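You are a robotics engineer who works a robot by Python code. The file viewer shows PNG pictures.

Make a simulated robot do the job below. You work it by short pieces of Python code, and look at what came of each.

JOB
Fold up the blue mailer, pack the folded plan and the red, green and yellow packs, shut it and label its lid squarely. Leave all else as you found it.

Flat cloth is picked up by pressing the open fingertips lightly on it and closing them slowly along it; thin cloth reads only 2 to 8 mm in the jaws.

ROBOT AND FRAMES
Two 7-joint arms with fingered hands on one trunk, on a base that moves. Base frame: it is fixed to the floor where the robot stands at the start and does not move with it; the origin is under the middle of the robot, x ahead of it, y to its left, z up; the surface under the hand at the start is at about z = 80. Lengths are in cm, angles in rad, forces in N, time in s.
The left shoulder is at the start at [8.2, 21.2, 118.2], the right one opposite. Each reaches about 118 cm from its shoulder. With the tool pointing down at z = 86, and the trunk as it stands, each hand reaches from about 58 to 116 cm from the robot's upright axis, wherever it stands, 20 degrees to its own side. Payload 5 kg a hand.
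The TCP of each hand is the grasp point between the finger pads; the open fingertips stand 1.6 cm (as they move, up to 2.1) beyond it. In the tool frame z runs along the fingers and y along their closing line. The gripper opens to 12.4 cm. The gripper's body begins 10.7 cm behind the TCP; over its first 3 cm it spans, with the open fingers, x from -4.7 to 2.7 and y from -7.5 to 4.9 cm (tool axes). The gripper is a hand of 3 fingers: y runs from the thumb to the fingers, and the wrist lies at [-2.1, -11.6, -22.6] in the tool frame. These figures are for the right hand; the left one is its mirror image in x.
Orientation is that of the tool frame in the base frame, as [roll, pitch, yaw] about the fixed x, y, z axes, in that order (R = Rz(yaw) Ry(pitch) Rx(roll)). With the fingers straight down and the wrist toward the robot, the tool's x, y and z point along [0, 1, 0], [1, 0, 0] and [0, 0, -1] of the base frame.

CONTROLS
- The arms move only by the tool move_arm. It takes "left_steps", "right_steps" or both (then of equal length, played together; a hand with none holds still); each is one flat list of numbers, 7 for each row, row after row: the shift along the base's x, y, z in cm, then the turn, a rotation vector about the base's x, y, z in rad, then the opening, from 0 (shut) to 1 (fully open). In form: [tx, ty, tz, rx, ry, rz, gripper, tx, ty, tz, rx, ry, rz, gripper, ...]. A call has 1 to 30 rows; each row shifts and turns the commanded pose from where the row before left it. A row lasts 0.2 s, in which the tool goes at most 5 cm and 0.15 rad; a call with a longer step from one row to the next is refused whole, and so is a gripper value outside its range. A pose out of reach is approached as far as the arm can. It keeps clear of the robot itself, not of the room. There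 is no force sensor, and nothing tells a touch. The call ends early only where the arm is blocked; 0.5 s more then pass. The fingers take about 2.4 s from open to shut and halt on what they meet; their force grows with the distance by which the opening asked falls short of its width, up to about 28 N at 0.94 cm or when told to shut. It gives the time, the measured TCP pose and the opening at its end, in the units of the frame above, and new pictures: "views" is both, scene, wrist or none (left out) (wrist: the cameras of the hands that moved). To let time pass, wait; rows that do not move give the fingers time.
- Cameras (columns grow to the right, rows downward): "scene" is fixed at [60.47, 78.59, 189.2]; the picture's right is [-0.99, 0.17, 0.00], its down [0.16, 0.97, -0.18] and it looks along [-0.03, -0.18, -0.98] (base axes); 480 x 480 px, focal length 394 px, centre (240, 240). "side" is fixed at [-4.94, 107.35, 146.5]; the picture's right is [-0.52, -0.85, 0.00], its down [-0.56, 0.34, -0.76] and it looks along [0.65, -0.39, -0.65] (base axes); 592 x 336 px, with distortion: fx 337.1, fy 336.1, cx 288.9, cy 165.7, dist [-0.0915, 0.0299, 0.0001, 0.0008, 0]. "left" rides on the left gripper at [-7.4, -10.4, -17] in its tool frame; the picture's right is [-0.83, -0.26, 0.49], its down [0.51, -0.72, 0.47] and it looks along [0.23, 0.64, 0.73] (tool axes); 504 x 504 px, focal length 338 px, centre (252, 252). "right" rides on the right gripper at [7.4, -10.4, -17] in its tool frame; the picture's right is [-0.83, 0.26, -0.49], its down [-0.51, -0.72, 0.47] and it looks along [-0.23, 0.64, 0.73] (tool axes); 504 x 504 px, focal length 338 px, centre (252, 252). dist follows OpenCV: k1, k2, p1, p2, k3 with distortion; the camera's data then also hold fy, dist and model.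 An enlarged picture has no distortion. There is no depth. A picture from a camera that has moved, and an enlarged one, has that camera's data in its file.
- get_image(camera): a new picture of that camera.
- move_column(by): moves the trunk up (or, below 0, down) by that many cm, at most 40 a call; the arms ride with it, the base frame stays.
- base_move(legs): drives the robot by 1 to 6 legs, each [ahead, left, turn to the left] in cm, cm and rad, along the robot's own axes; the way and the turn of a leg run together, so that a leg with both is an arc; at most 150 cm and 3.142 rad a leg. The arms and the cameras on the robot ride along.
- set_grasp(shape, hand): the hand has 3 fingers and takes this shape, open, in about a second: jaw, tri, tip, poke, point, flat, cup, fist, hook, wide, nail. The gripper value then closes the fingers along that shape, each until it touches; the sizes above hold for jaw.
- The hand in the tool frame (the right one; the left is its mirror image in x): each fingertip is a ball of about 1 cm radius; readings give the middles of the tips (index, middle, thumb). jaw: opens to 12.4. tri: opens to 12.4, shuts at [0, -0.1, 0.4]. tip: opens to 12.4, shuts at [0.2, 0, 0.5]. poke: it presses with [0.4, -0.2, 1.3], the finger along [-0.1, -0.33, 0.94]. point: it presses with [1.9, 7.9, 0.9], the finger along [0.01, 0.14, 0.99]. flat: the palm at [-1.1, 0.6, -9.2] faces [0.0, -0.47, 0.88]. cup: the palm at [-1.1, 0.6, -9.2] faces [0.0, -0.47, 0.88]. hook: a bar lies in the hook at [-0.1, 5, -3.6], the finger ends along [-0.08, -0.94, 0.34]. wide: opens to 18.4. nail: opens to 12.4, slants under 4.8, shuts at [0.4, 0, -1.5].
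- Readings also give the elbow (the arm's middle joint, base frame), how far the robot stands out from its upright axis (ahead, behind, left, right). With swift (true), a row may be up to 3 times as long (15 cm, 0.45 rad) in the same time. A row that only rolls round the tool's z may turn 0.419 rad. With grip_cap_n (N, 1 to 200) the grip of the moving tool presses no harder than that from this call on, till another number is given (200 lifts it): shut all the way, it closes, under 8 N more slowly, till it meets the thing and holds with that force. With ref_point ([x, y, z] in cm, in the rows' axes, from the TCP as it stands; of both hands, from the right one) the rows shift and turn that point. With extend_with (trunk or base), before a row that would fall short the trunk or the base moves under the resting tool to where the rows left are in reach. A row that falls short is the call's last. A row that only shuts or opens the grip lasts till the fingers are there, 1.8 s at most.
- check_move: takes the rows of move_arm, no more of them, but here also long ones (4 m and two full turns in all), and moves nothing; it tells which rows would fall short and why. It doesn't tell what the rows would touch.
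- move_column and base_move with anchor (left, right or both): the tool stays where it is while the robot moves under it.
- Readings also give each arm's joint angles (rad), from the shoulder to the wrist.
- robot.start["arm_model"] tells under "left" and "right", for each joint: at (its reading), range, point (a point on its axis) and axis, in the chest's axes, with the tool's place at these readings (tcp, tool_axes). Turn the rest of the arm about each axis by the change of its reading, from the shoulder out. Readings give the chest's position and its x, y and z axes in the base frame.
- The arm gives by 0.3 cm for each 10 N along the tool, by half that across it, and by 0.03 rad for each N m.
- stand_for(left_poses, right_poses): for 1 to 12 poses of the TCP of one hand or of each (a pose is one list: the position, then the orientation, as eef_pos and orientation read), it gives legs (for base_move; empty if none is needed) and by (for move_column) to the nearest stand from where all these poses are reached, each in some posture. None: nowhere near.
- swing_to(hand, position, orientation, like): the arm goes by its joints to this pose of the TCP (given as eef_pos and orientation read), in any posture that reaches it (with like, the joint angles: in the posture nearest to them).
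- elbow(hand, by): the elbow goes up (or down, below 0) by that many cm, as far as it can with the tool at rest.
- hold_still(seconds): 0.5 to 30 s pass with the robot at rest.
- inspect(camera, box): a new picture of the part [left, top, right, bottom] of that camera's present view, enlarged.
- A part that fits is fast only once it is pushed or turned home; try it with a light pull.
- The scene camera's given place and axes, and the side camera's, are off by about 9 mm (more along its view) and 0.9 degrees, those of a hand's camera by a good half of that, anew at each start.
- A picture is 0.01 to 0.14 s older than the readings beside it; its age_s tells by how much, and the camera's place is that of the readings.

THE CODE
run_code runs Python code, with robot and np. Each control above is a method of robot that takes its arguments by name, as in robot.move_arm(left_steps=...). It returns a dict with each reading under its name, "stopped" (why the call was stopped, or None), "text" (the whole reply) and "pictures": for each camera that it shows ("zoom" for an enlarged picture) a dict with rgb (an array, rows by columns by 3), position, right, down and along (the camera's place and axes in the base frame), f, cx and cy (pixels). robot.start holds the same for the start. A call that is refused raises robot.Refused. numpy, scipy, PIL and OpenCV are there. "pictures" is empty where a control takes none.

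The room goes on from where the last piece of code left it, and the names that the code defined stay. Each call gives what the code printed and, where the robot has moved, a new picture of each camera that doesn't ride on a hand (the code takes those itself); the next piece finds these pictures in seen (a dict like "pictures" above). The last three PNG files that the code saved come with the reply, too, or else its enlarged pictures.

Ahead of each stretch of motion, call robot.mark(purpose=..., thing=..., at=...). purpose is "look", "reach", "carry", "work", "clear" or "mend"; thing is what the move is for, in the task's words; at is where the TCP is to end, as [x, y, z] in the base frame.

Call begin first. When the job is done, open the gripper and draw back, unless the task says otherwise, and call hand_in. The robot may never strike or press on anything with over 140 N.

Request:
begin()

```text
The code runs in /workdir/runs/start0.
time_s: 0.0
left_eef_pos: [49.13, 57.95, 101.27]
left_orientation: [-3.14, 0.0, 1.571]
left_finger_gap: 12.36
left_shape: jaw
left_fingertips: [[-0.86, 7.15, 0.44], [1.65, 7.09, 0.55], [-0.01, -7.2, 0.21]]
left_joint angles: [0.25, 1.011, 0.888, 2.182, 1.237, -1.651, 0.148]
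left_elbow: [3.61, 63.02, 95.52]
right_eef_pos: [59.43, 9.34, 92.89]
right_orientation: [3.14, -0.003, 1.571]
right_finger_gap: 12.34
right_shape: jaw
right_fingertips: [[0.79, 7.2, 0.39], [-1.56, 7.18, 0.52], [-0.12, -7.18, 0.18]]
right_joint angles: [0.871, -0.41, -0.499, 2.187, -0.564, -2.011, 0.143]
right_elbow: [25.04, -0.45, 78.42]
trunk travel left (down, up): [-37.6, 18.8]
robot x, y, heading: [0.34, 0.01, 0.003]
stands out: [69.0, 27.8, 71.5, 29.8]
chest position: [6.5, 0.03, 119.3]
chest axes: [[0.8557, 0.0, -0.5175], [0.0, 1.0, 0.0], [0.5175, 0.0, 0.8557]]
at 0 s; pictures: scene, side
```

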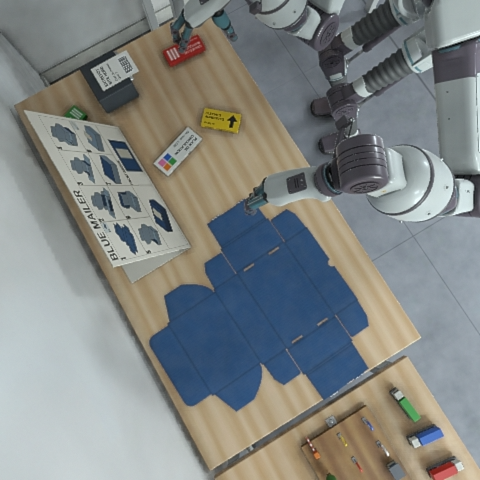

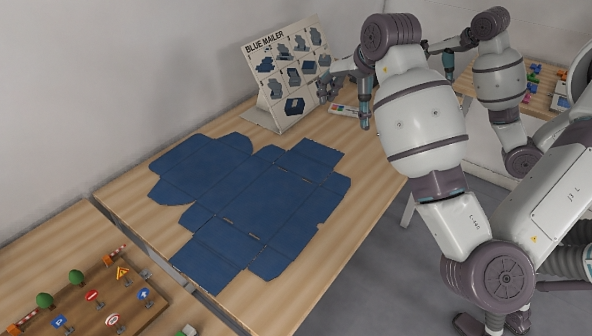

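```python
from PIL import Image
import cv2, json
print(robot.start.keys())
print(robot.start['text'] if 'text' in robot.start else '')
print(robot.start['arm_model'])
def sv(p,name):
    Image.fromarray(p['rgb']).save(name)
r=robot.inspect(camera='scene',box=[10,100,200,290]); print(r['text'])
for k,v in r['pictures'].items(): print(k,{a:b for a,b in v.items() if a!='rgb'},v['rgb'].shape)
sv(r['pictures']['zoom'],'a.png')
r=robot.inspect(camera='side',box=[230,10,350,140]); sv(r['pictures']['zoom'],'b.png')
r=robot.inspect(camera='scene',box=[140,180,390,430]); sv(r['pictures']['zoom'],'c.png')
```

```text
dict_keys(['stopped', 'text', 'time_s', 'left_eef_pos', 'left_orientation', 'left_finger_gap', 'left_shape', 'left_fingertips', 'left_joint angles', 'left_elbow', 'right_eef_pos', 'right_orientation', 'right_finger_gap', 'right_shape', 'right_fingertips', 'right_joint angles', 'right_elbow', 'trunk travel left (down, up)', 'robot x, y, heading', 'stands out', 'chest position', 'chest axes', 'pictures', 'arm_model'])
time_s: 0.0
left_eef_pos: [49.13, 57.95, 101.27]
left_orientation: [-3.14, 0.0, 1.571]
left_finger_gap: 12.36
left_shape: jaw
left_fingertips: [[-0.86, 7.15, 0.44], [1.65, 7.09, 0.55], [-0.01, -7.2, 0.21]]
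left_joint angles: [0.25, 1.011, 0.888, 2.182, 1.237, -1.651, 0.148]
left_elbow: [3.61, 63.02, 95.52]
right_eef_pos: [59.43, 9.34, 92.89]
right_orientation: [3.14, -0.003, 1.571]
right_finger_gap: 12.34
right_shape: jaw
right_fingertips: [[0.79, 7.2, 0.39], [-1.56, 7.18, 0.52], [-0.12, -7.18, 0.18]]
right_joint angles: [0.871, -0.41, -0.499, 2.187, -0.564, -2.011, 0.143]
right_elbow: [25.04, -0.45, 78.42]
trunk travel left (down, up): [-37.6, 18.8]
robot x, y, heading: [0.34, 0.01, 0.003]
stands out: [69.0, 27.8, 71.5, 29.8]
chest position: [6.5, 0.03, 119.3]
chest axes: [[0.8557, 0.0, -0.5175], [0.0, 1.0, 0.0], [0.5175, 0.0, 0.8557]]
{'left': {'at': [0.24923, 1.01002, 0.8889, 2.18114, 1.23709, -1.65073, 0.148], 'range': [[-1.15192, 2.96706], [-0.40143, 2.56563], [-2.56563, 2.56563], [0.03491, 2.51327], [-2.86234, 2.86234], [-2.00713, 2.00713], [-3.00197, 3.00197]], 'point': [[2.0, 12.8, 0.0], [2.0, 21.17, 0.0], [3.88, 33.33, -7.4], [9.89, 63.17, -21.81], [15.33, 64.43, -8.34], [24.11, 60.02, 20.03], [29.21, 60.02, 17.99]], 'axis': [[0.0, -1.0, 0.0], [0.9691, 0.0, 0.2466], [-0.1312, -0.8468, 0.5154], [0.884, -0.3352, -0.3258], [-0.2924, 0.147, -0.9449], [-0.0549, -0.9891, -0.1369], [-0.9283, 0.0, 0.3719]], 'slides': [False, False, False, False, False, False, False], 'tcp': [45.69, 57.88, 6.73], 'tool_axes': [[0.0, 1.0, 0.0], [0.8557, -0.0001, 0.5175], [0.5175, 0.0, -0.8557]]}, 'right': {'at': [0.87092, -0.40998, -0.49986, 2.18637, -0.56322, -2.0101, 0.14277], 'range': [[-1.15192, 2.96706], [-0.40143, 2.56563], [-2.56563, 2.56563], [0.03491, 2.51327], [-2.86234, 2.86234], [-2.00713, 2.00713], [-3.00197, 3.00197]], 'point': [[2.0, -12.79, 0.0], [2.0, -21.17, 0.0], [12.07, -15.45, -8.48], [37.07, -0.53, -25.41], [39.1, 3.37, -11.51], [37.22, 7.24, 18.21], [42.32, 7.24, 16.17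]], 'axis': [[0.0, -1.0, 0.0], [-0.6441, 0.0, -0.765], [0.7016, 0.3986, -0.5907], [0.5763, -0.8049, 0.1413], [-0.0629, 0.1288, 0.9897], [0.0523, -0.9899, 0.1321], [0.9288, -0.0004, -0.3706]], 'slides': [False, False, False, False, False, False, False], 'tcp': [58.81, 9.37, 4.94], 'tool_axes': [[0.0004, 1.0, 0.0001], [0.8549, -0.0004, 0.5187], [0.5187, -0.0002, -0.8549]]}}
2.53 times; it has an f, cx and cy of its own
zoom {'position': array([ 60.47,  78.59, 189.2 ]), 'right': array([-0.9862,  0.1654,  0.    ]), 'down': array([ 0.1627,  0.9702, -0.1794]), 'along': array([-0.0297, -0.1769, -0.9838]), 'f': 996.2, 'cx': 581.1, 'cy': 353.7, 'age_s': 0.114} (480, 480, 3)
at 0 s; pictures: a.png, b.png, c.png
```

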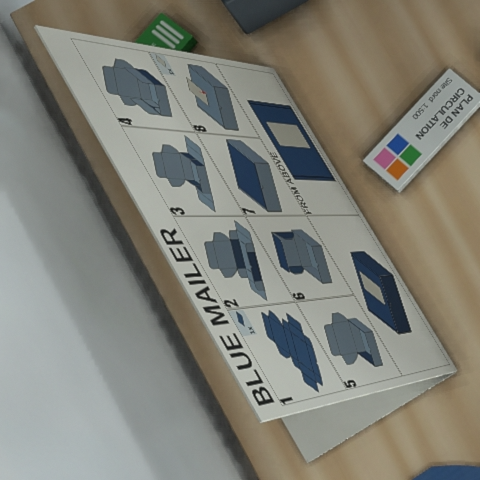

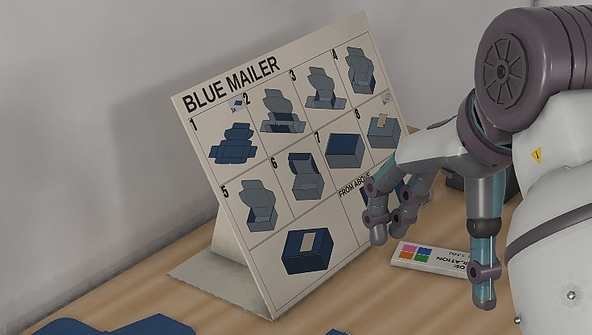

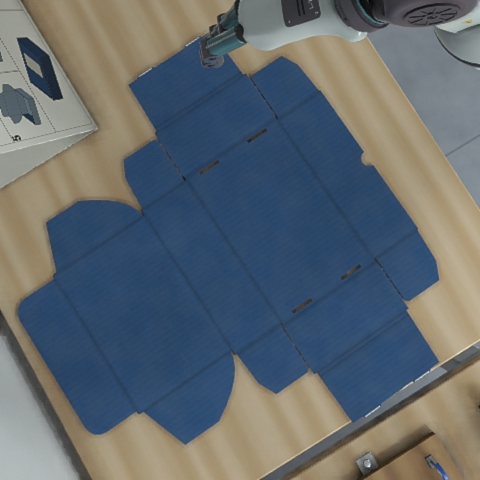

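```python
def zoom(cam,box,name=None):
    r=robot.inspect(camera=cam,box=box); p=r['pictures']['zoom']
    if name: sv(p,name)
    return p
def shot(cam,name=None):
    r=robot.get_image(camera=cam); p=r['pictures'][cam]
    if name: sv(p,name)
    return p
pl=shot('left','a.png'); pr=shot('right','b.png')
for p in (pl,pr): print({a:b for a,b in p.items() if a!='rgb'})
p=zoom('scene',[20,105,190,275])
im=Image.fromarray(p['rgb']).resize((960,960),Image.LANCZOS).rotate(-120,Image.BICUBIC,expand=True); im.save('c.png')
```

```text
{'position': array([ 38.77,  50.43, 118.3 ]), 'right': array([-0.262 , -0.8302, -0.4919]), 'down': array([-0.7218,  0.5069, -0.4711]), 'along': array([ 0.6406,  0.2317, -0.7321]), 'f': 337.7, 'cx': 252.0, 'cy': 252.0, 'age_s': 0.035}
{'position': array([ 49.07,  16.71, 110.1 ]), 'right': array([ 0.2594, -0.8305,  0.4928]), 'down': array([-0.7214, -0.5059, -0.4729]), 'along': array([ 0.6421, -0.2329, -0.7304]), 'f': 337.7, 'cx': 252.0, 'cy': 252.0, 'age_s': 0.052}
at 0 s; pictures: a.png, b.png, c.png
```

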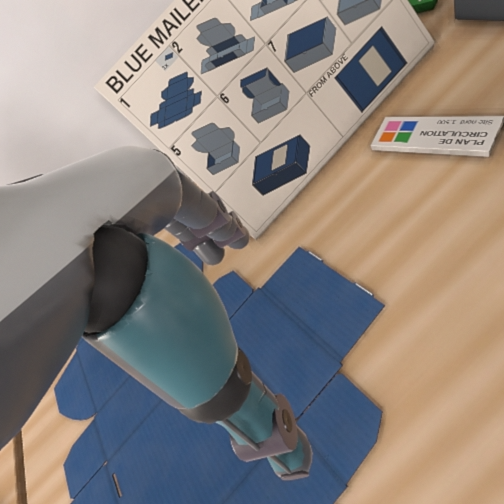

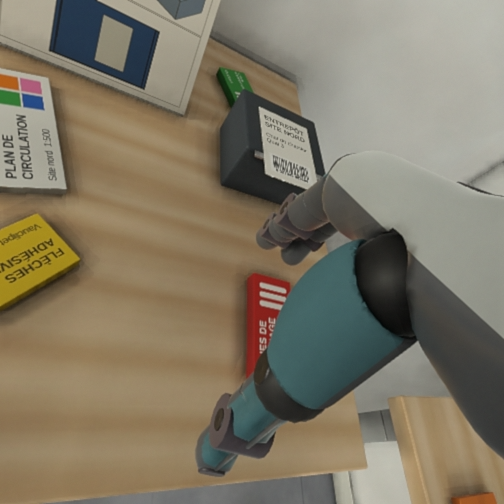

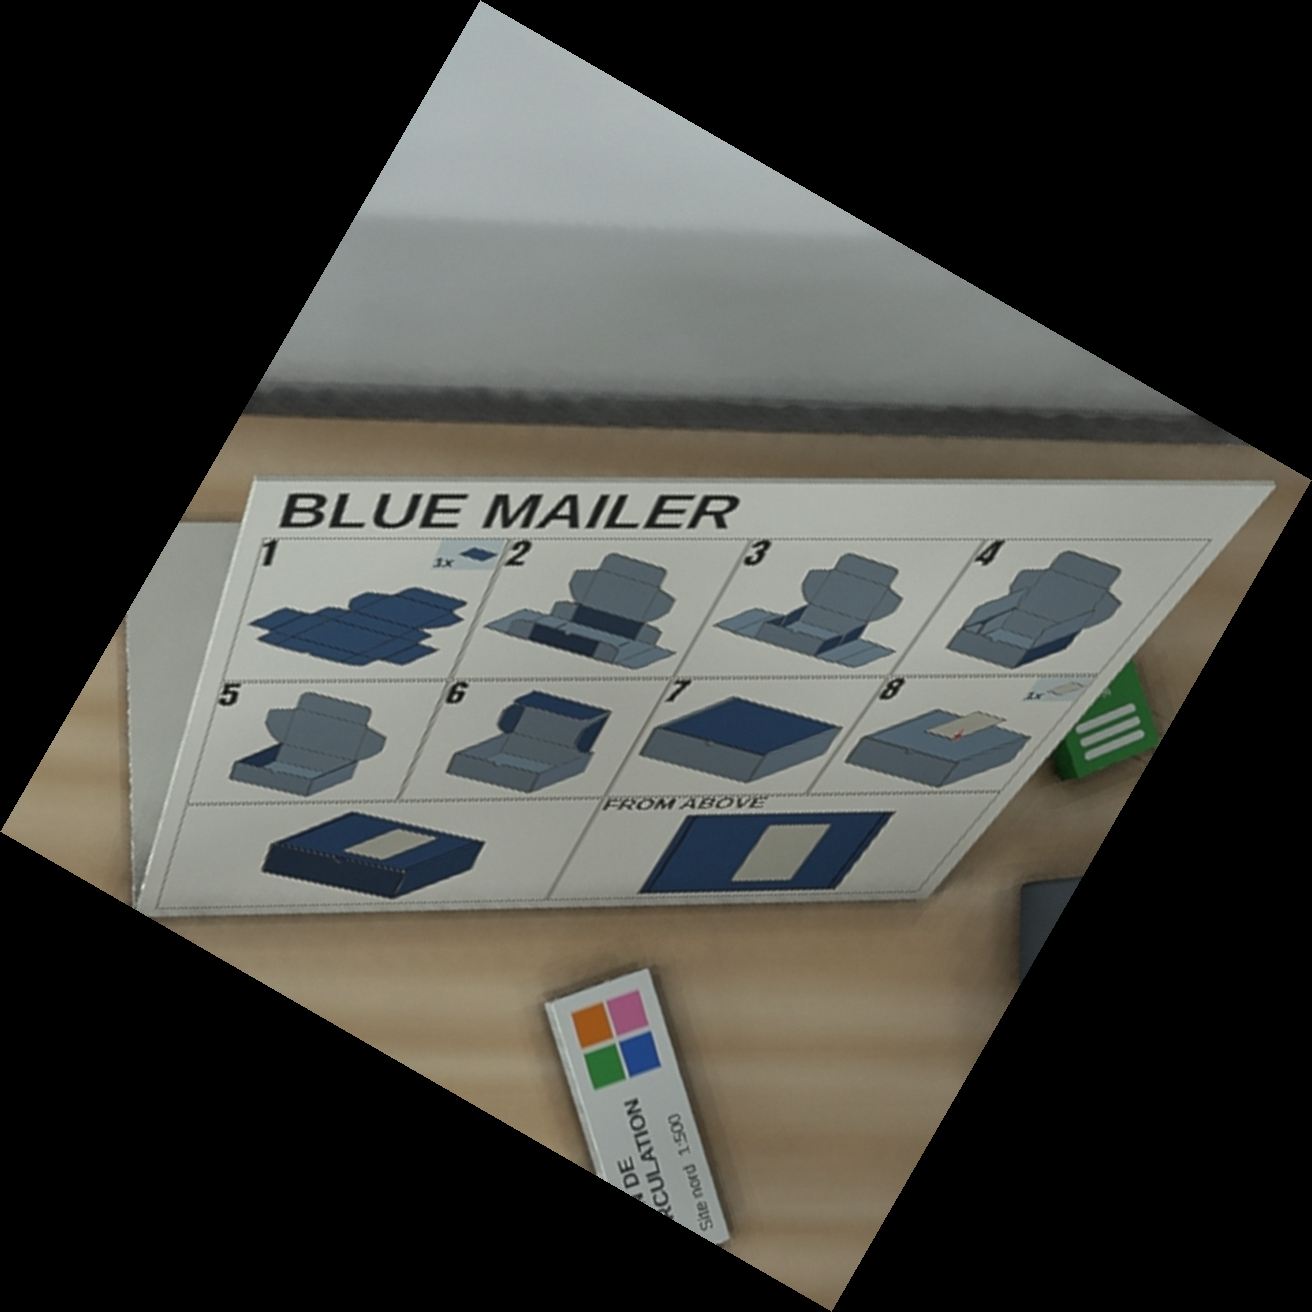

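```python
def big(p,s=2,rot=0):
    im=Image.fromarray(p['rgb']); im=im.resize((int(im.width*s),int(im.height*s)),Image.LANCZOS)
    if rot: im=im.rotate(rot,Image.BICUBIC,expand=True)
    return im
p=zoom('left',[140,0,320,180]); big(p,2,-35).save('a.png')
p=zoom('left',[240,0,440,200]); big(p,2,-35).save('b.png')
p=zoom('scene',[40,115,130,205]); big(p,2,-120).save('c.png')
```

```text
at 0 s; pictures: a.png, b.png, c.png
```

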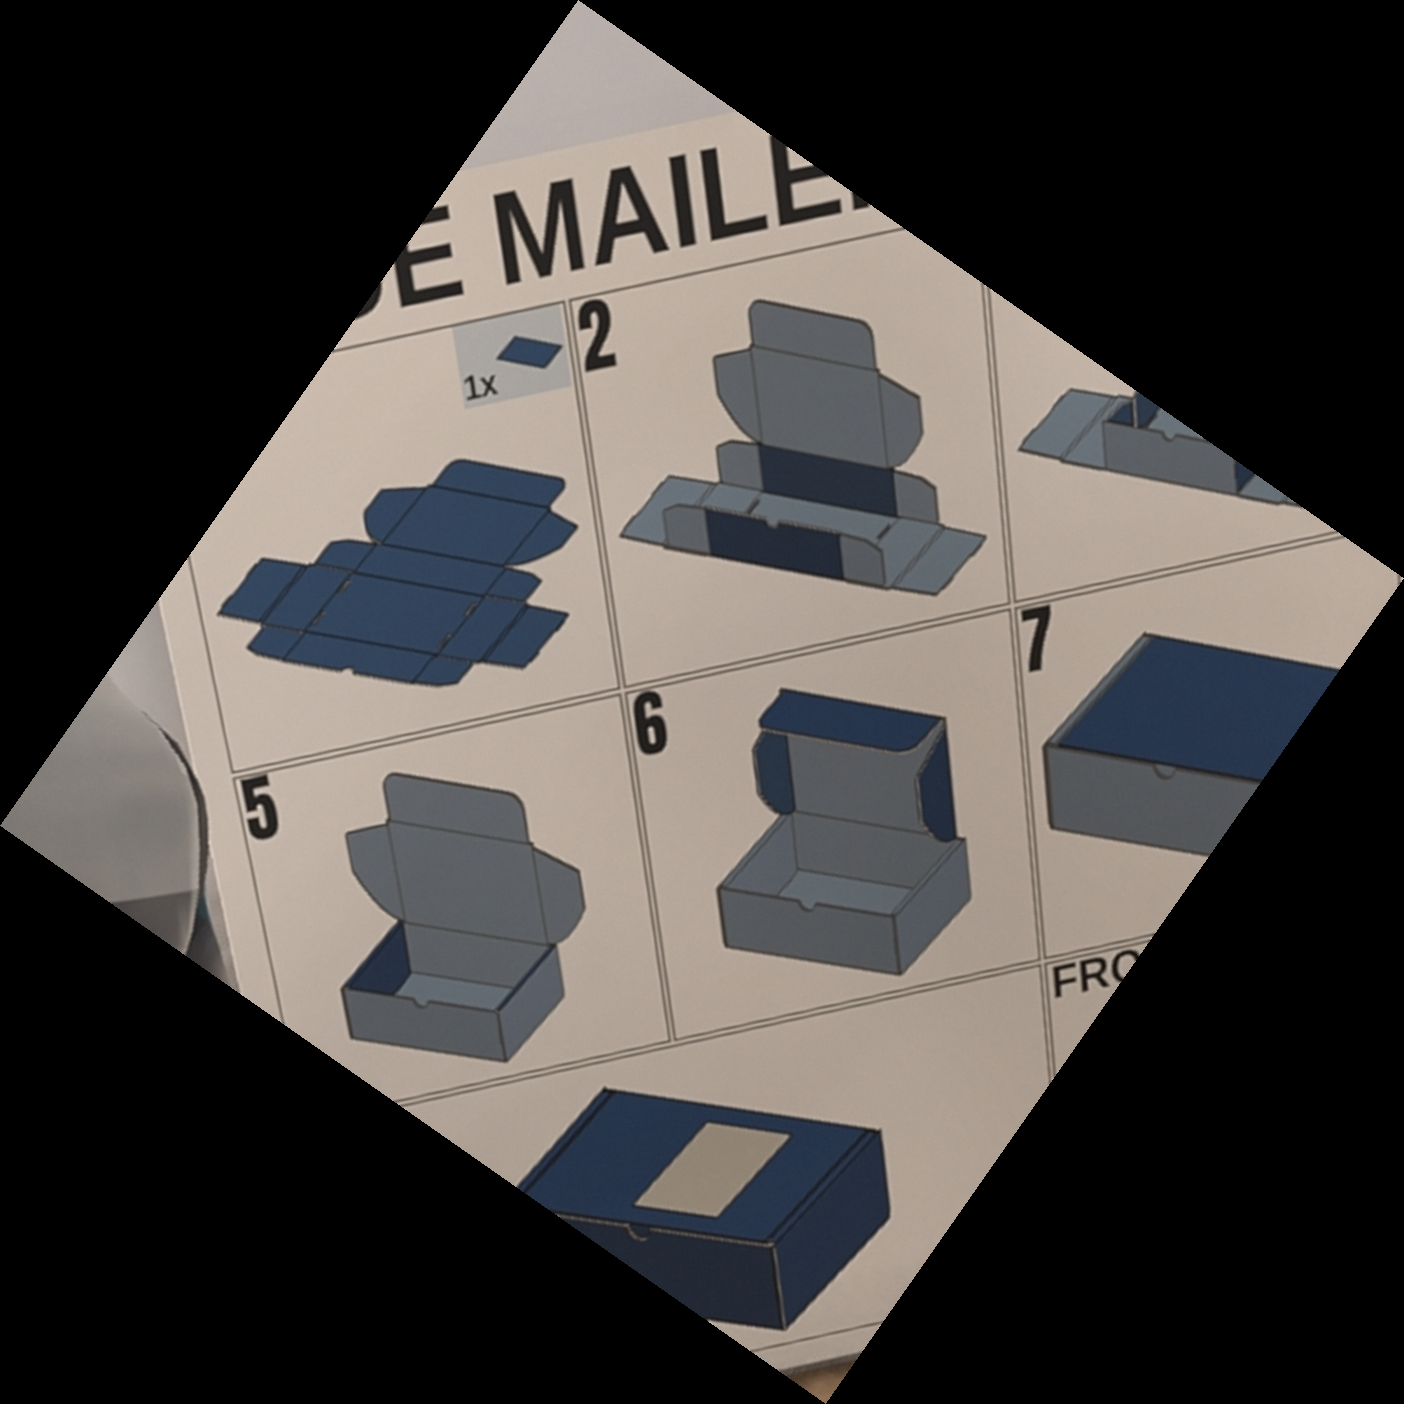

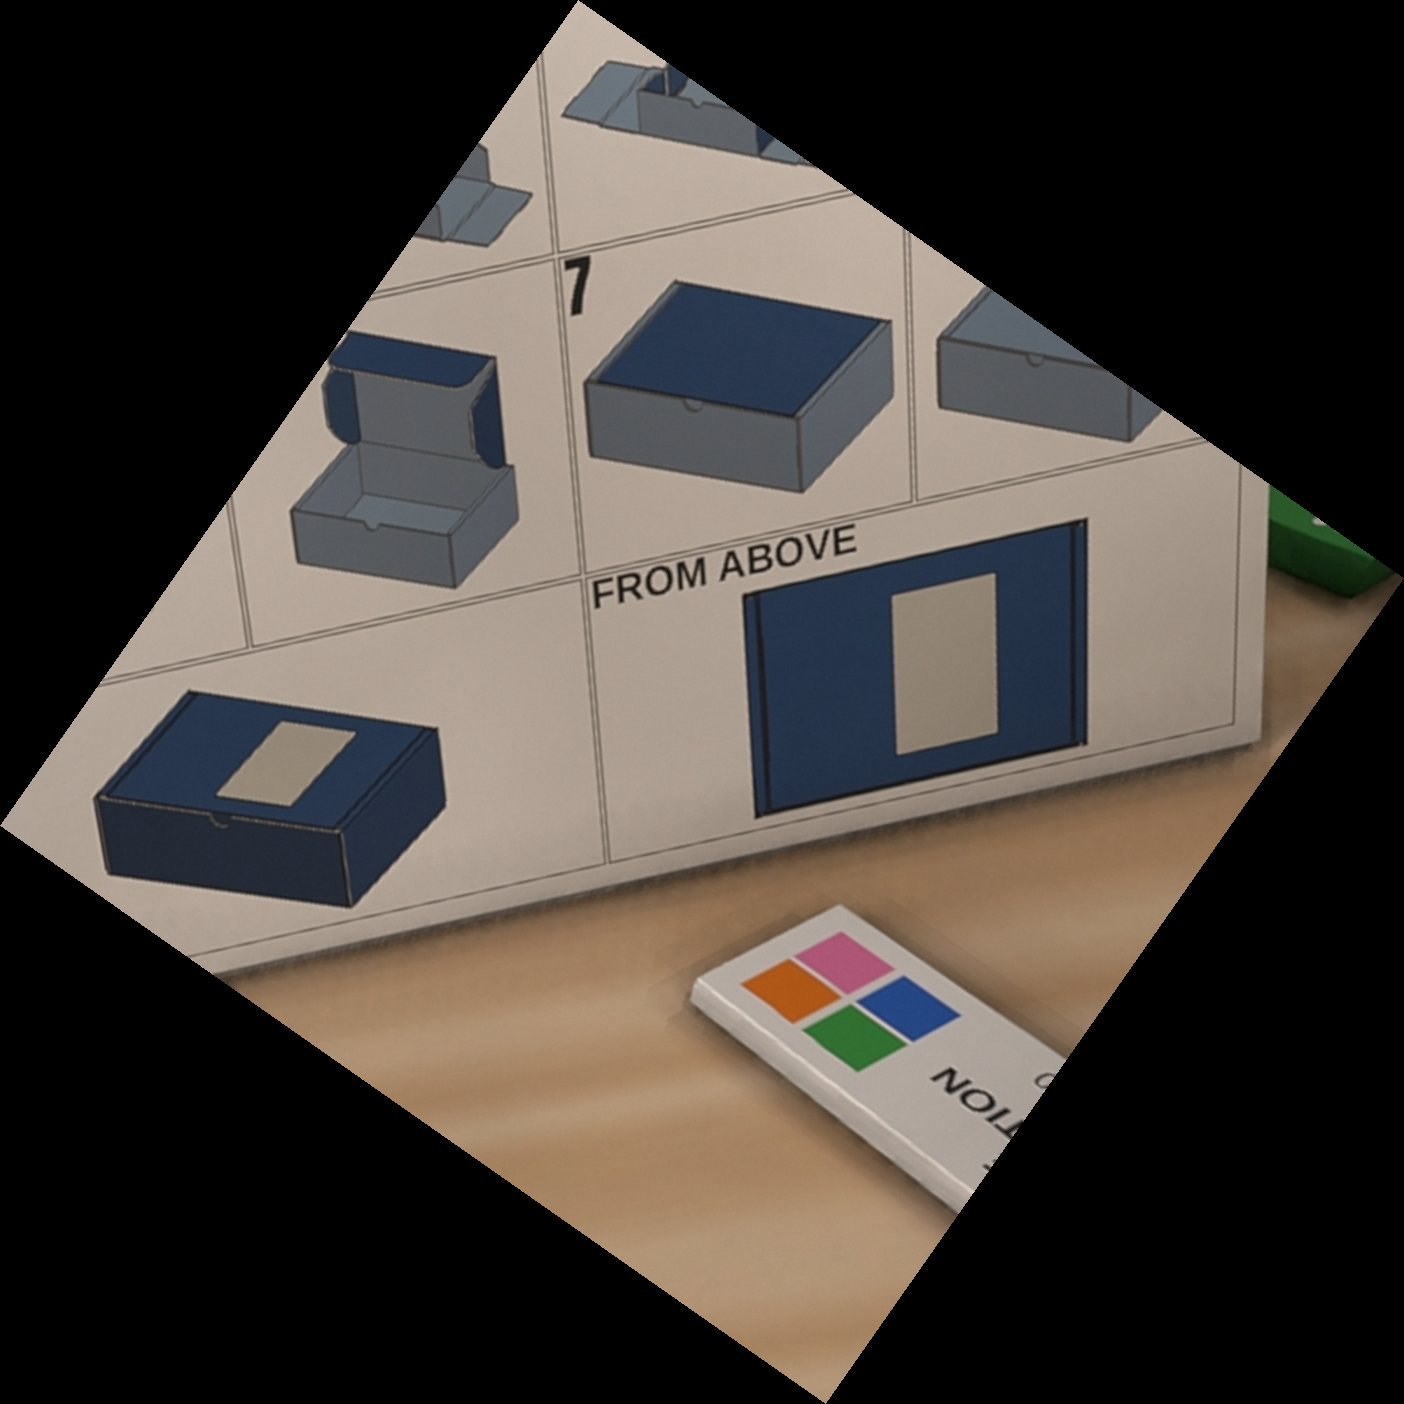

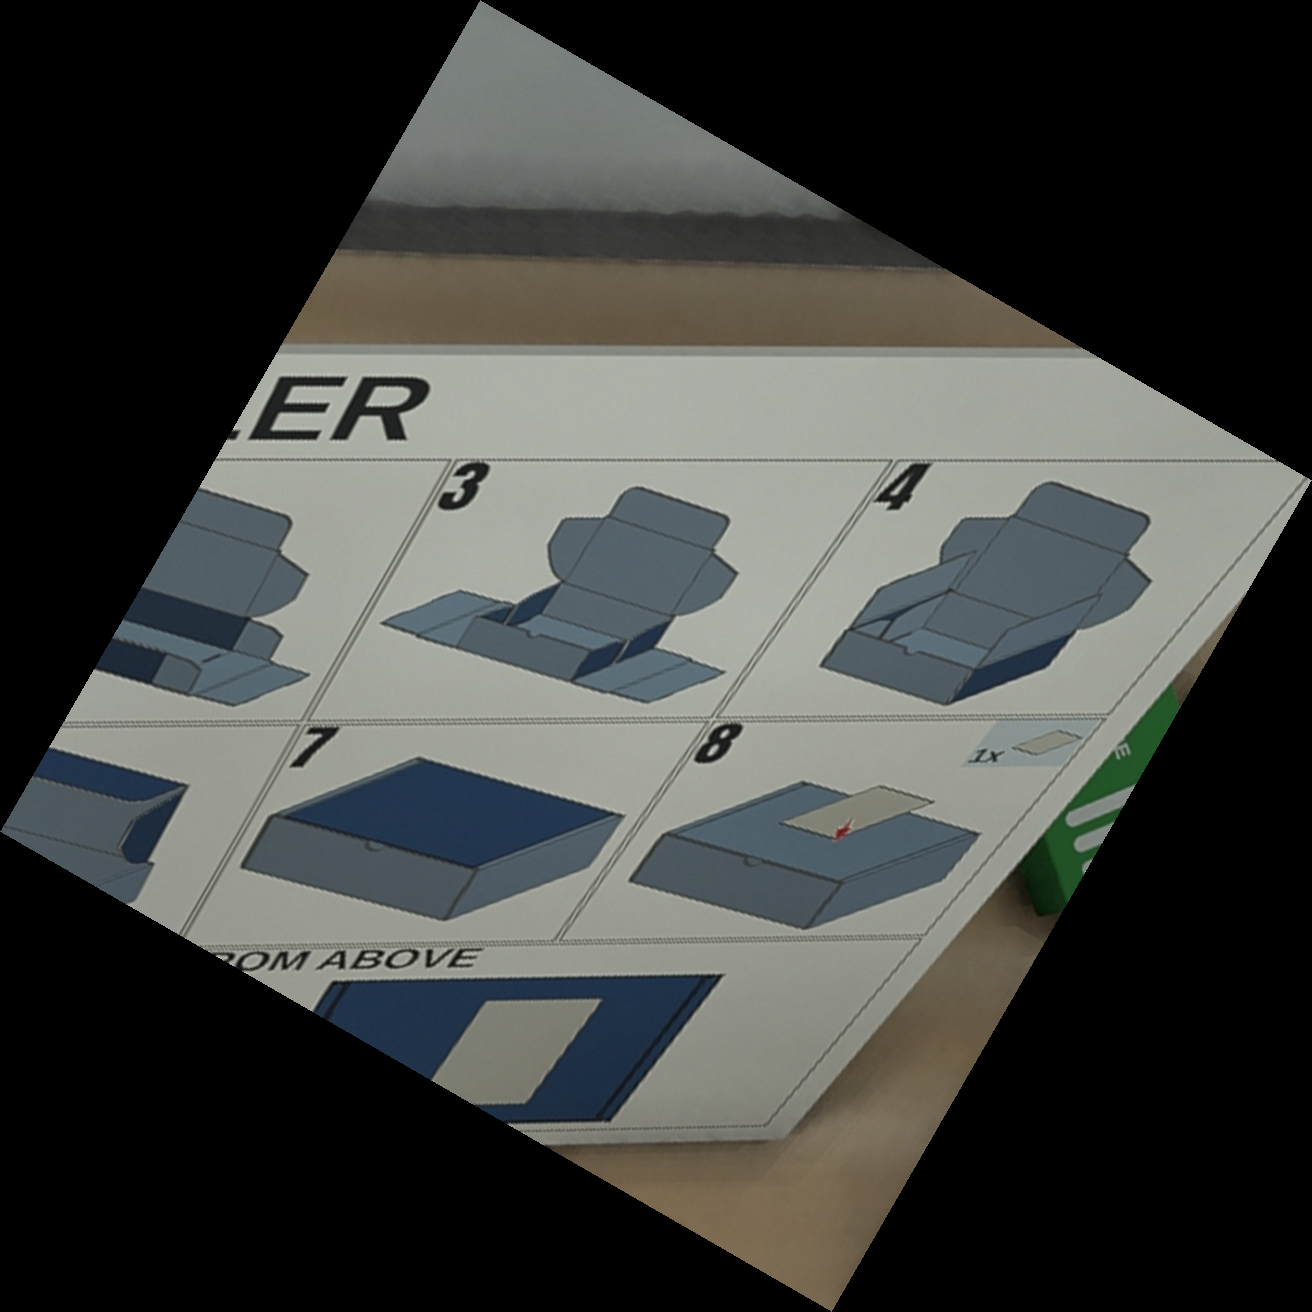

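```python
from scipy.spatial.transform import Rotation as Rot
def proj(p,X):
    X=np.asarray(X,float); d=X-p['position']
    x=d@p['right']; y=d@p['down']; z=d@p['along']
    a=x/z; b=y/z
    if p.get('dist') is not None:
        k1,k2,p1,p2,k3=p['dist']; r2=a*a+b*b; s=1+k1*r2+k2*r2*r2+k3*r2**3
        a,b=a*s+2*p1*a*b+p2*(r2+2*a*a), b*s+p1*(r2+2*b*b)+2*p2*a*b
    return np.stack([p['cx']+p['f']*a,p['cy']+p.get('fy',p['f'])*b],-1)
def ray(p,u,v):
    a=(u-p['cx'])/p['f']; b=(v-p['cy'])/p.get('fy',p['f'])
    if p.get('dist') is not None:
        q=cv2.undistortPoints(np.array([[[a,b]]],float),np.eye(3),np.array(p['dist'],float))[0,0]; a,b=q
    d=p['along']+a*p['right']+b*p['down']; return d/np.linalg.norm(d)
def hit(p,u,v,z=80):
    d=ray(p,u,v); return p['position']+d*(z-p['position'][2])/d[2]
def tri(obs):
    A=np.zeros((3,3)); b=np.zeros(3)
    for p,u,v in obs:
        d=ray(p,u,v); M=np.eye(3)-np.outer(d,d); A+=M; b+=M@p['position']
    X=np.linalg.solve(A,b)
    return X,[float(np.linalg.norm(np.cross(X-p['position'],ray(p,u,v)))) for p,u,v in obs]
def ortho(p,x0,x1,y0,y1,z=80,s=10,grid=10):
    # picture: up = +x, left = +y
    xs=np.arange(x1,x0,-1/s); ys=np.arange(y1,y0,-1/s)
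    Y,X=np.meshgrid(ys,xs); P=np.stack([X,Y,np.full_like(X,z)],-1)
    uv=proj(p,P).astype(np.float32)
    im=cv2.remap(p['rgb'],uv[...,0]-0.5,uv[...,1]-0.5,cv2.INTER_CUBIC)
    im=np.ascontiguousarray(im)
    if grid:
        for x in np.arange(np.ceil(x0/grid)*grid,x1,grid):
            r=int(round((x1-x)*s)); cv2.line(im,(0,r),(12,r),(255,0,0),1); cv2.putText(im,'%g'%x,(14,r+4),0,0.4,(255,0,0),1)
        for y in np.arange(np.ceil(y0/grid)*grid,y1,grid):
            c=int(round((y1-y)*s)); cv2.line(im,(c,0),(c,12),(255,0,0),1); cv2.putText(im,'%g'%y,(c-8,24),0,0.4,(255,0,0),1)
    return im
ps=shot('scene'); pd=shot('side')
print({a:b for a,b in pd.items() if a!='rgb'})
Image.fromarray(ortho(ps,-10,130,-10,160,80,6)).save('a.png')
Image.fromarray(ortho(pd,-10,130,-10,160,80,6)).save('b.png')
```

```text
{'position': array([ -4.94, 107.35, 146.5 ]), 'right': array([-0.5201, -0.8541,  0.    ]), 'down': array([-0.5569,  0.3392, -0.7582]), 'along': array([ 0.6475, -0.3943, -0.6521]), 'f': 337.1, 'cx': 288.9, 'cy': 165.7, 'fy': 336.1, 'dist': array([-0.0915,  0.0299,  0.0001,  0.0008,  0.    ]), 'model': 'radial', 'age_s': 0.074}
at 0 s; pictures: a.png, b.png
```

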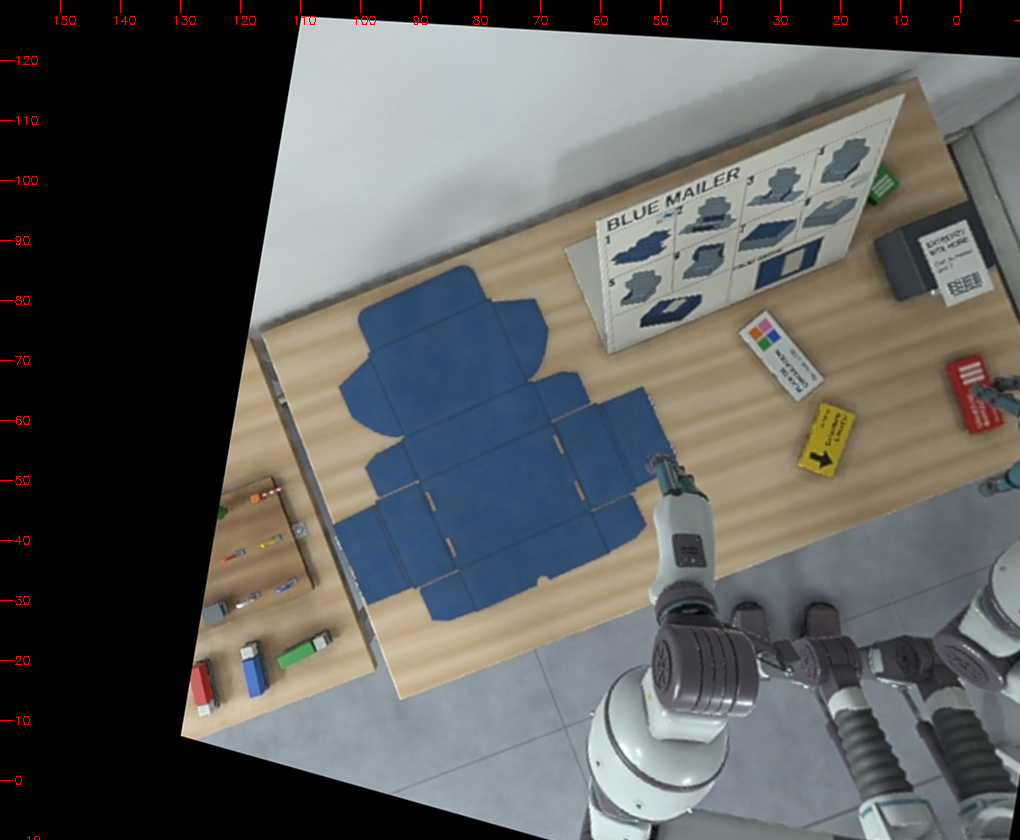

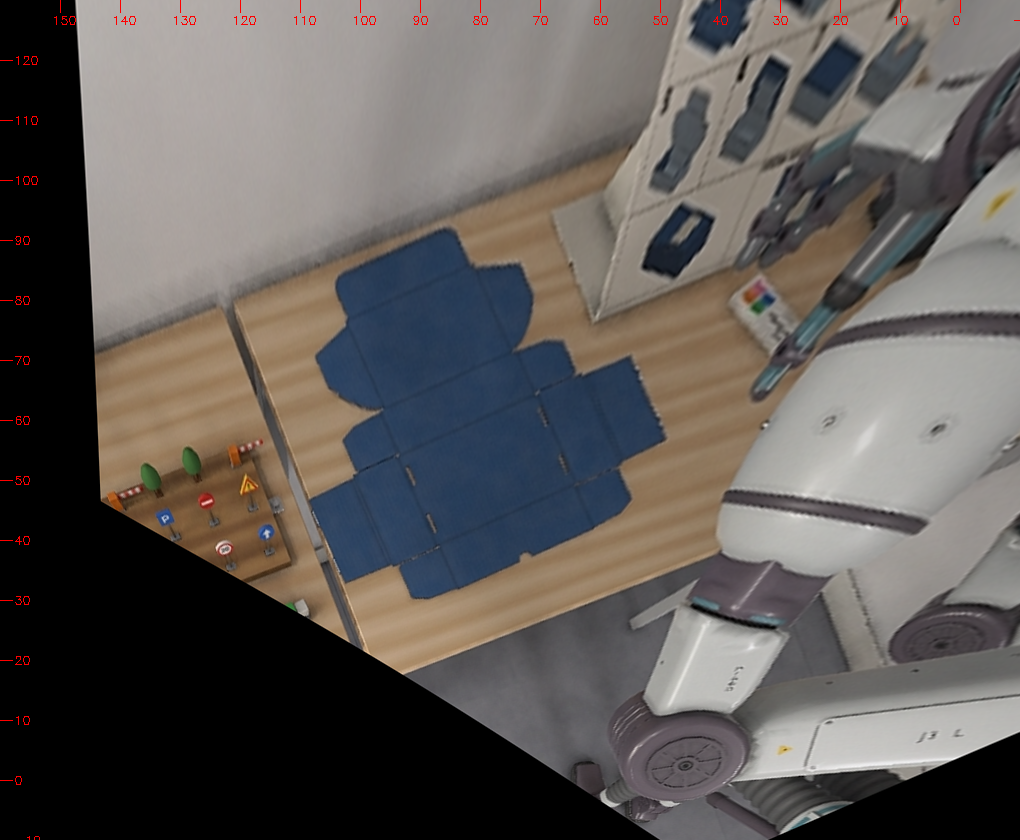

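```python
def tiles(cam,box,n=100):
    out=[]
    l,t,r,b=box
    W,H={'scene':(480,480),'side':(592,336)}.get(cam,(504,504))
    w=n if cam!='side' else int(n*592/336); h=n
    for y in range(t,b,h-6):
        for x in range(l,r,w-6):
            x0=min(x,W-w); y0=min(y,H-h)
            out.append(zoom(cam,[x0,y0,x0+w,y0+h]))
    return out
def orthoT(ts,O,ex,ey,a0,a1,b0,b1,s=20,grid=5,fix=None):
    # plane through O; picture right = ex (a), up = ey (b)
    O=np.array(O,float);ex=np.array(ex,float);ey=np.array(ey,float)
    A,B=np.meshgrid(a0+(np.arange(int((a1-a0)*s))+.5)/s,b1-(np.arange(int((b1-b0)*s))+.5)/s)
    P=O+A[...,None]*ex+B[...,None]*ey
    out=np.zeros(A.shape+(3,),np.uint8); best=np.zeros(A.shape)
    for p in ts:
        if fix: p=fix(p)
        uv=proj(p,P).astype(np.float32); H,W=p['rgb'].shape[:2]
        m=np.minimum(np.minimum(uv[...,0],W-uv[...,0]),np.minimum(uv[...,1],H-uv[...,1]))
        m=np.where((P-p['position'])@p['along']>1,m,-1)
        im=cv2.remap(p['rgb'],uv[...,0]-0.5,uv[...,1]-0.5,cv2.INTER_CUBIC)
        k=m>best; out[k]=im[k]; best[k]=m[k]
    if grid:
        for a in np.arange(np.ceil(a0/grid)*grid,a1,grid):
            c=int(round((a-a0)*s)); cv2.line(out,(c,0),(c,10),(255,0,0),1); cv2.putText(out,'%g'%a,(c-8,22),0,0.4,(255,0,0),1)
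            for b in np.arange(np.ceil(b0/grid)*grid,b1,grid):
                r=int(round((b1-b)*s)); cv2.circle(out,(c,r),1,(255,0,0),-1)
        for b in np.arange(np.ceil(b0/grid)*grid,b1,grid):
            r=int(round((b1-b)*s)); cv2.line(out,(0,r),(10,r),(255,0,0),1); cv2.putText(out,'%g'%b,(12,r+4),0,0.4,(255,0,0),1)
    return out
Ts0=tiles('scene',[0,0,440,480],110); Td0=tiles('side',[80,10,480,336],90); Tl0=tiles('left',[0,0,504,504],140); Tr0=tiles('right',[0,0,504,504],140)
EX=np.array([0,-1,0.]);EY=np.array([1,0,0.])
Image.fromarray(orthoT(Ts0,[0,0,80],EX,EY,-110,-40,20,95,16)).save('a.png')
Image.fromarray(orthoT(Td0,[0,0,80],EX,EY,-110,-40,20,95,16)).save('b.png')
Image.fromarray(orthoT(Tl0,[0,0,80],EX,EY,-110,-40,20,95,16)).save('c.png')
```

```text
at 0 s; pictures: a.png, b.png, c.png
```

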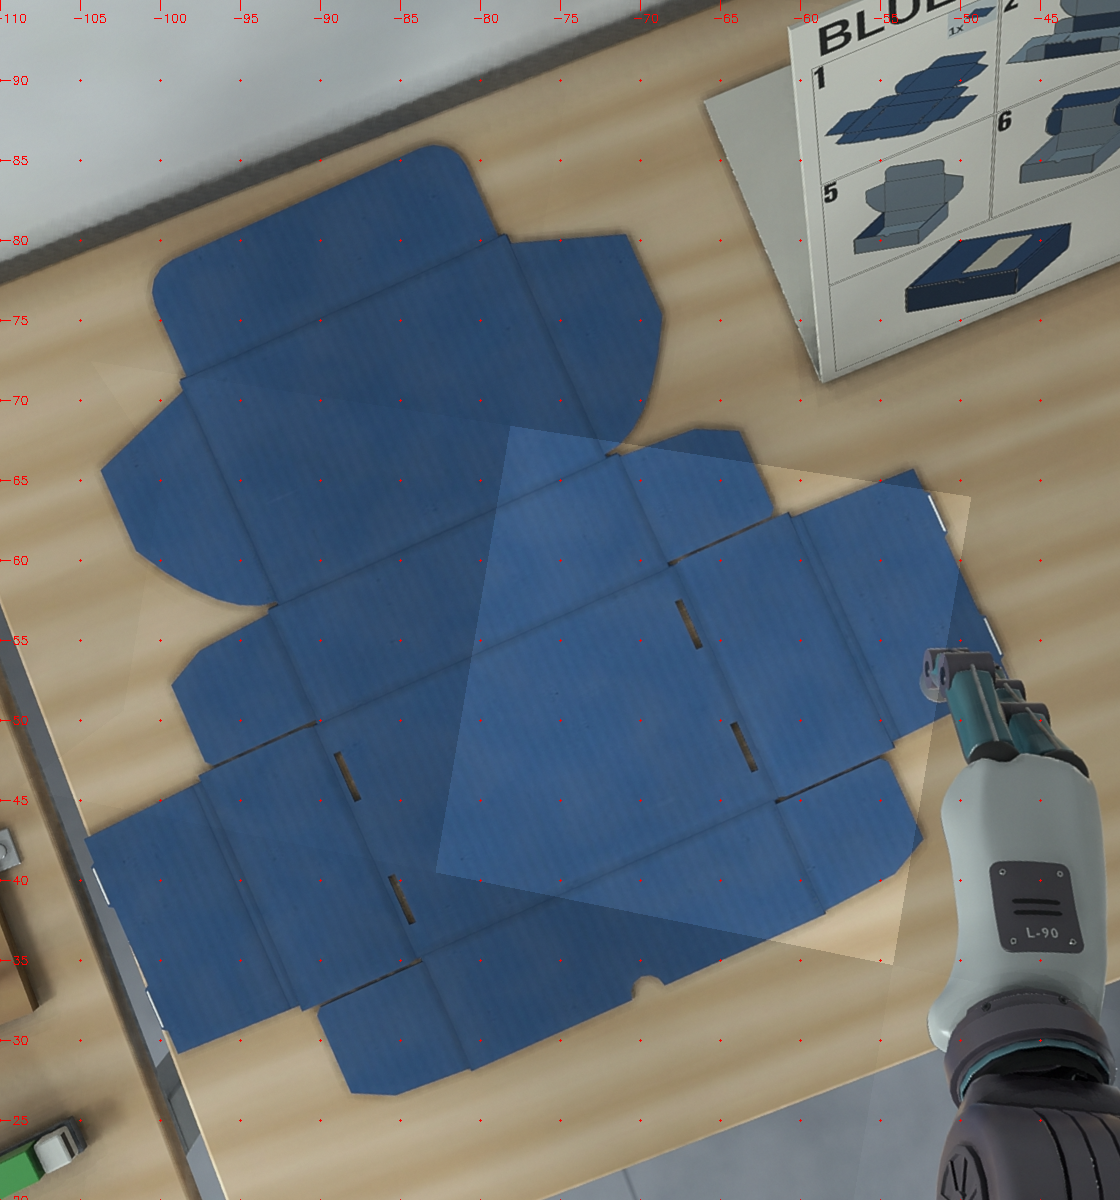

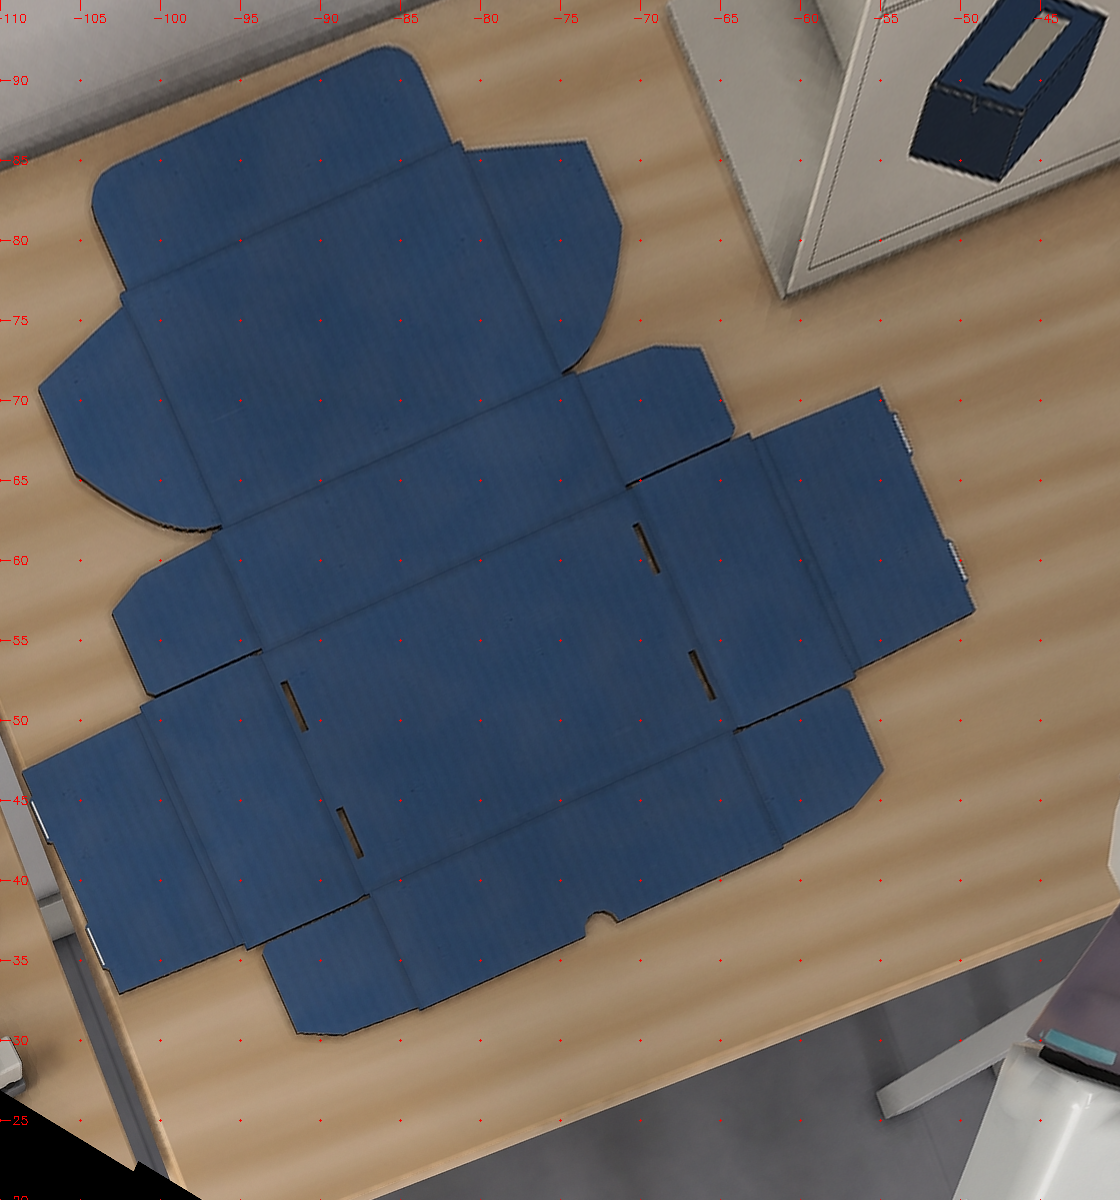

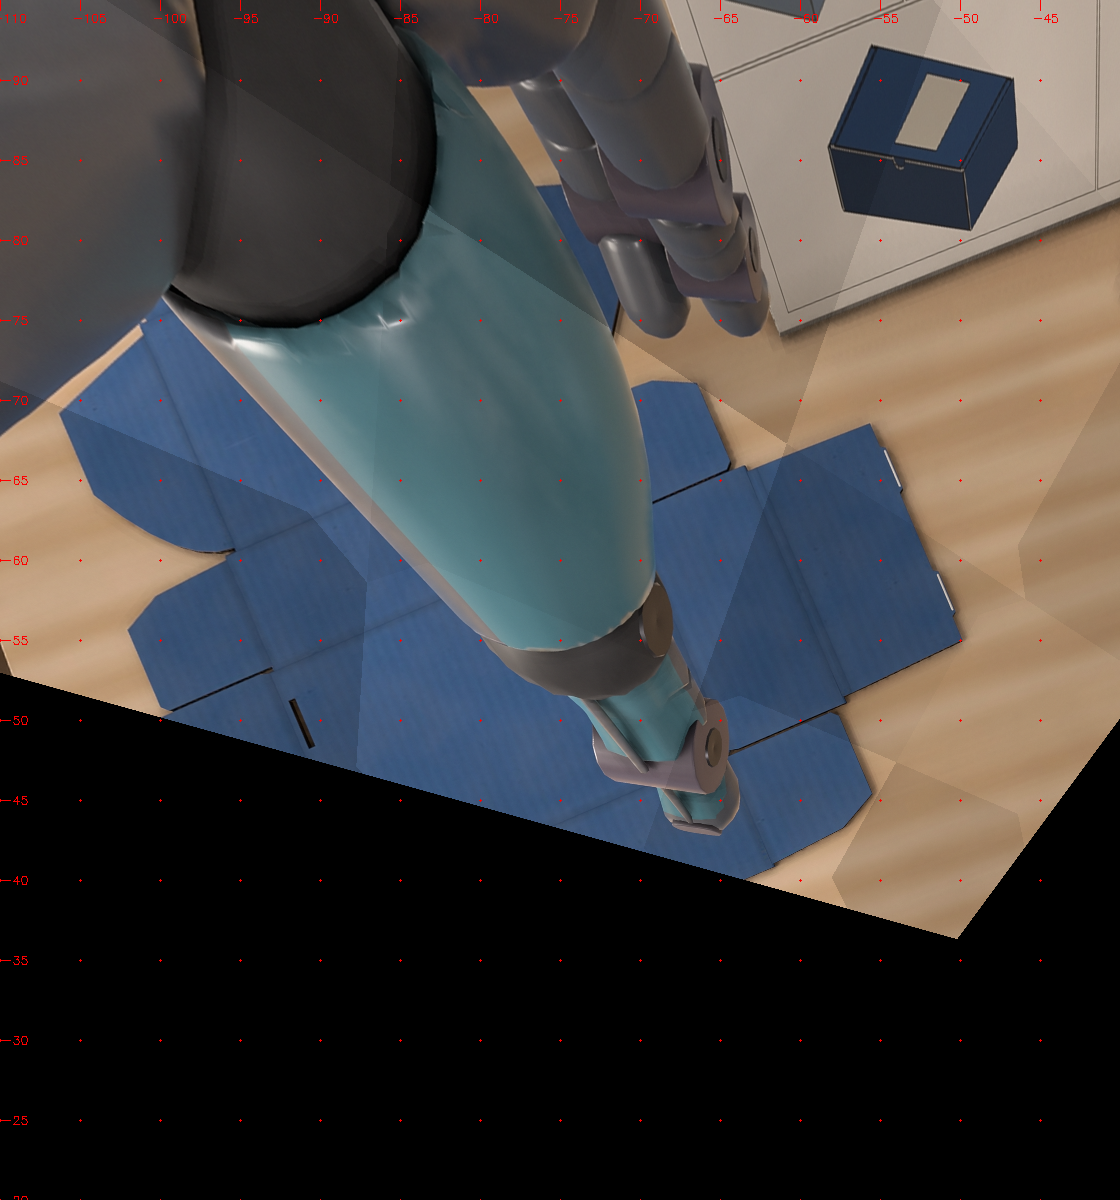

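```python
Image.fromarray(orthoT(Ts0,[0,0,80],EX,EY,-50,15,40,110,16)).save('a.png')
Image.fromarray(orthoT(Tr0,[0,0,80],EX,EY,-50,15,40,110,16)).save('b.png')
Image.fromarray(orthoT(Tl0,[0,0,80],EX,EY,-50,15,40,110,16)).save('c.png')
```

```text
at 0 s; pictures: a.png, b.png, c.png
```

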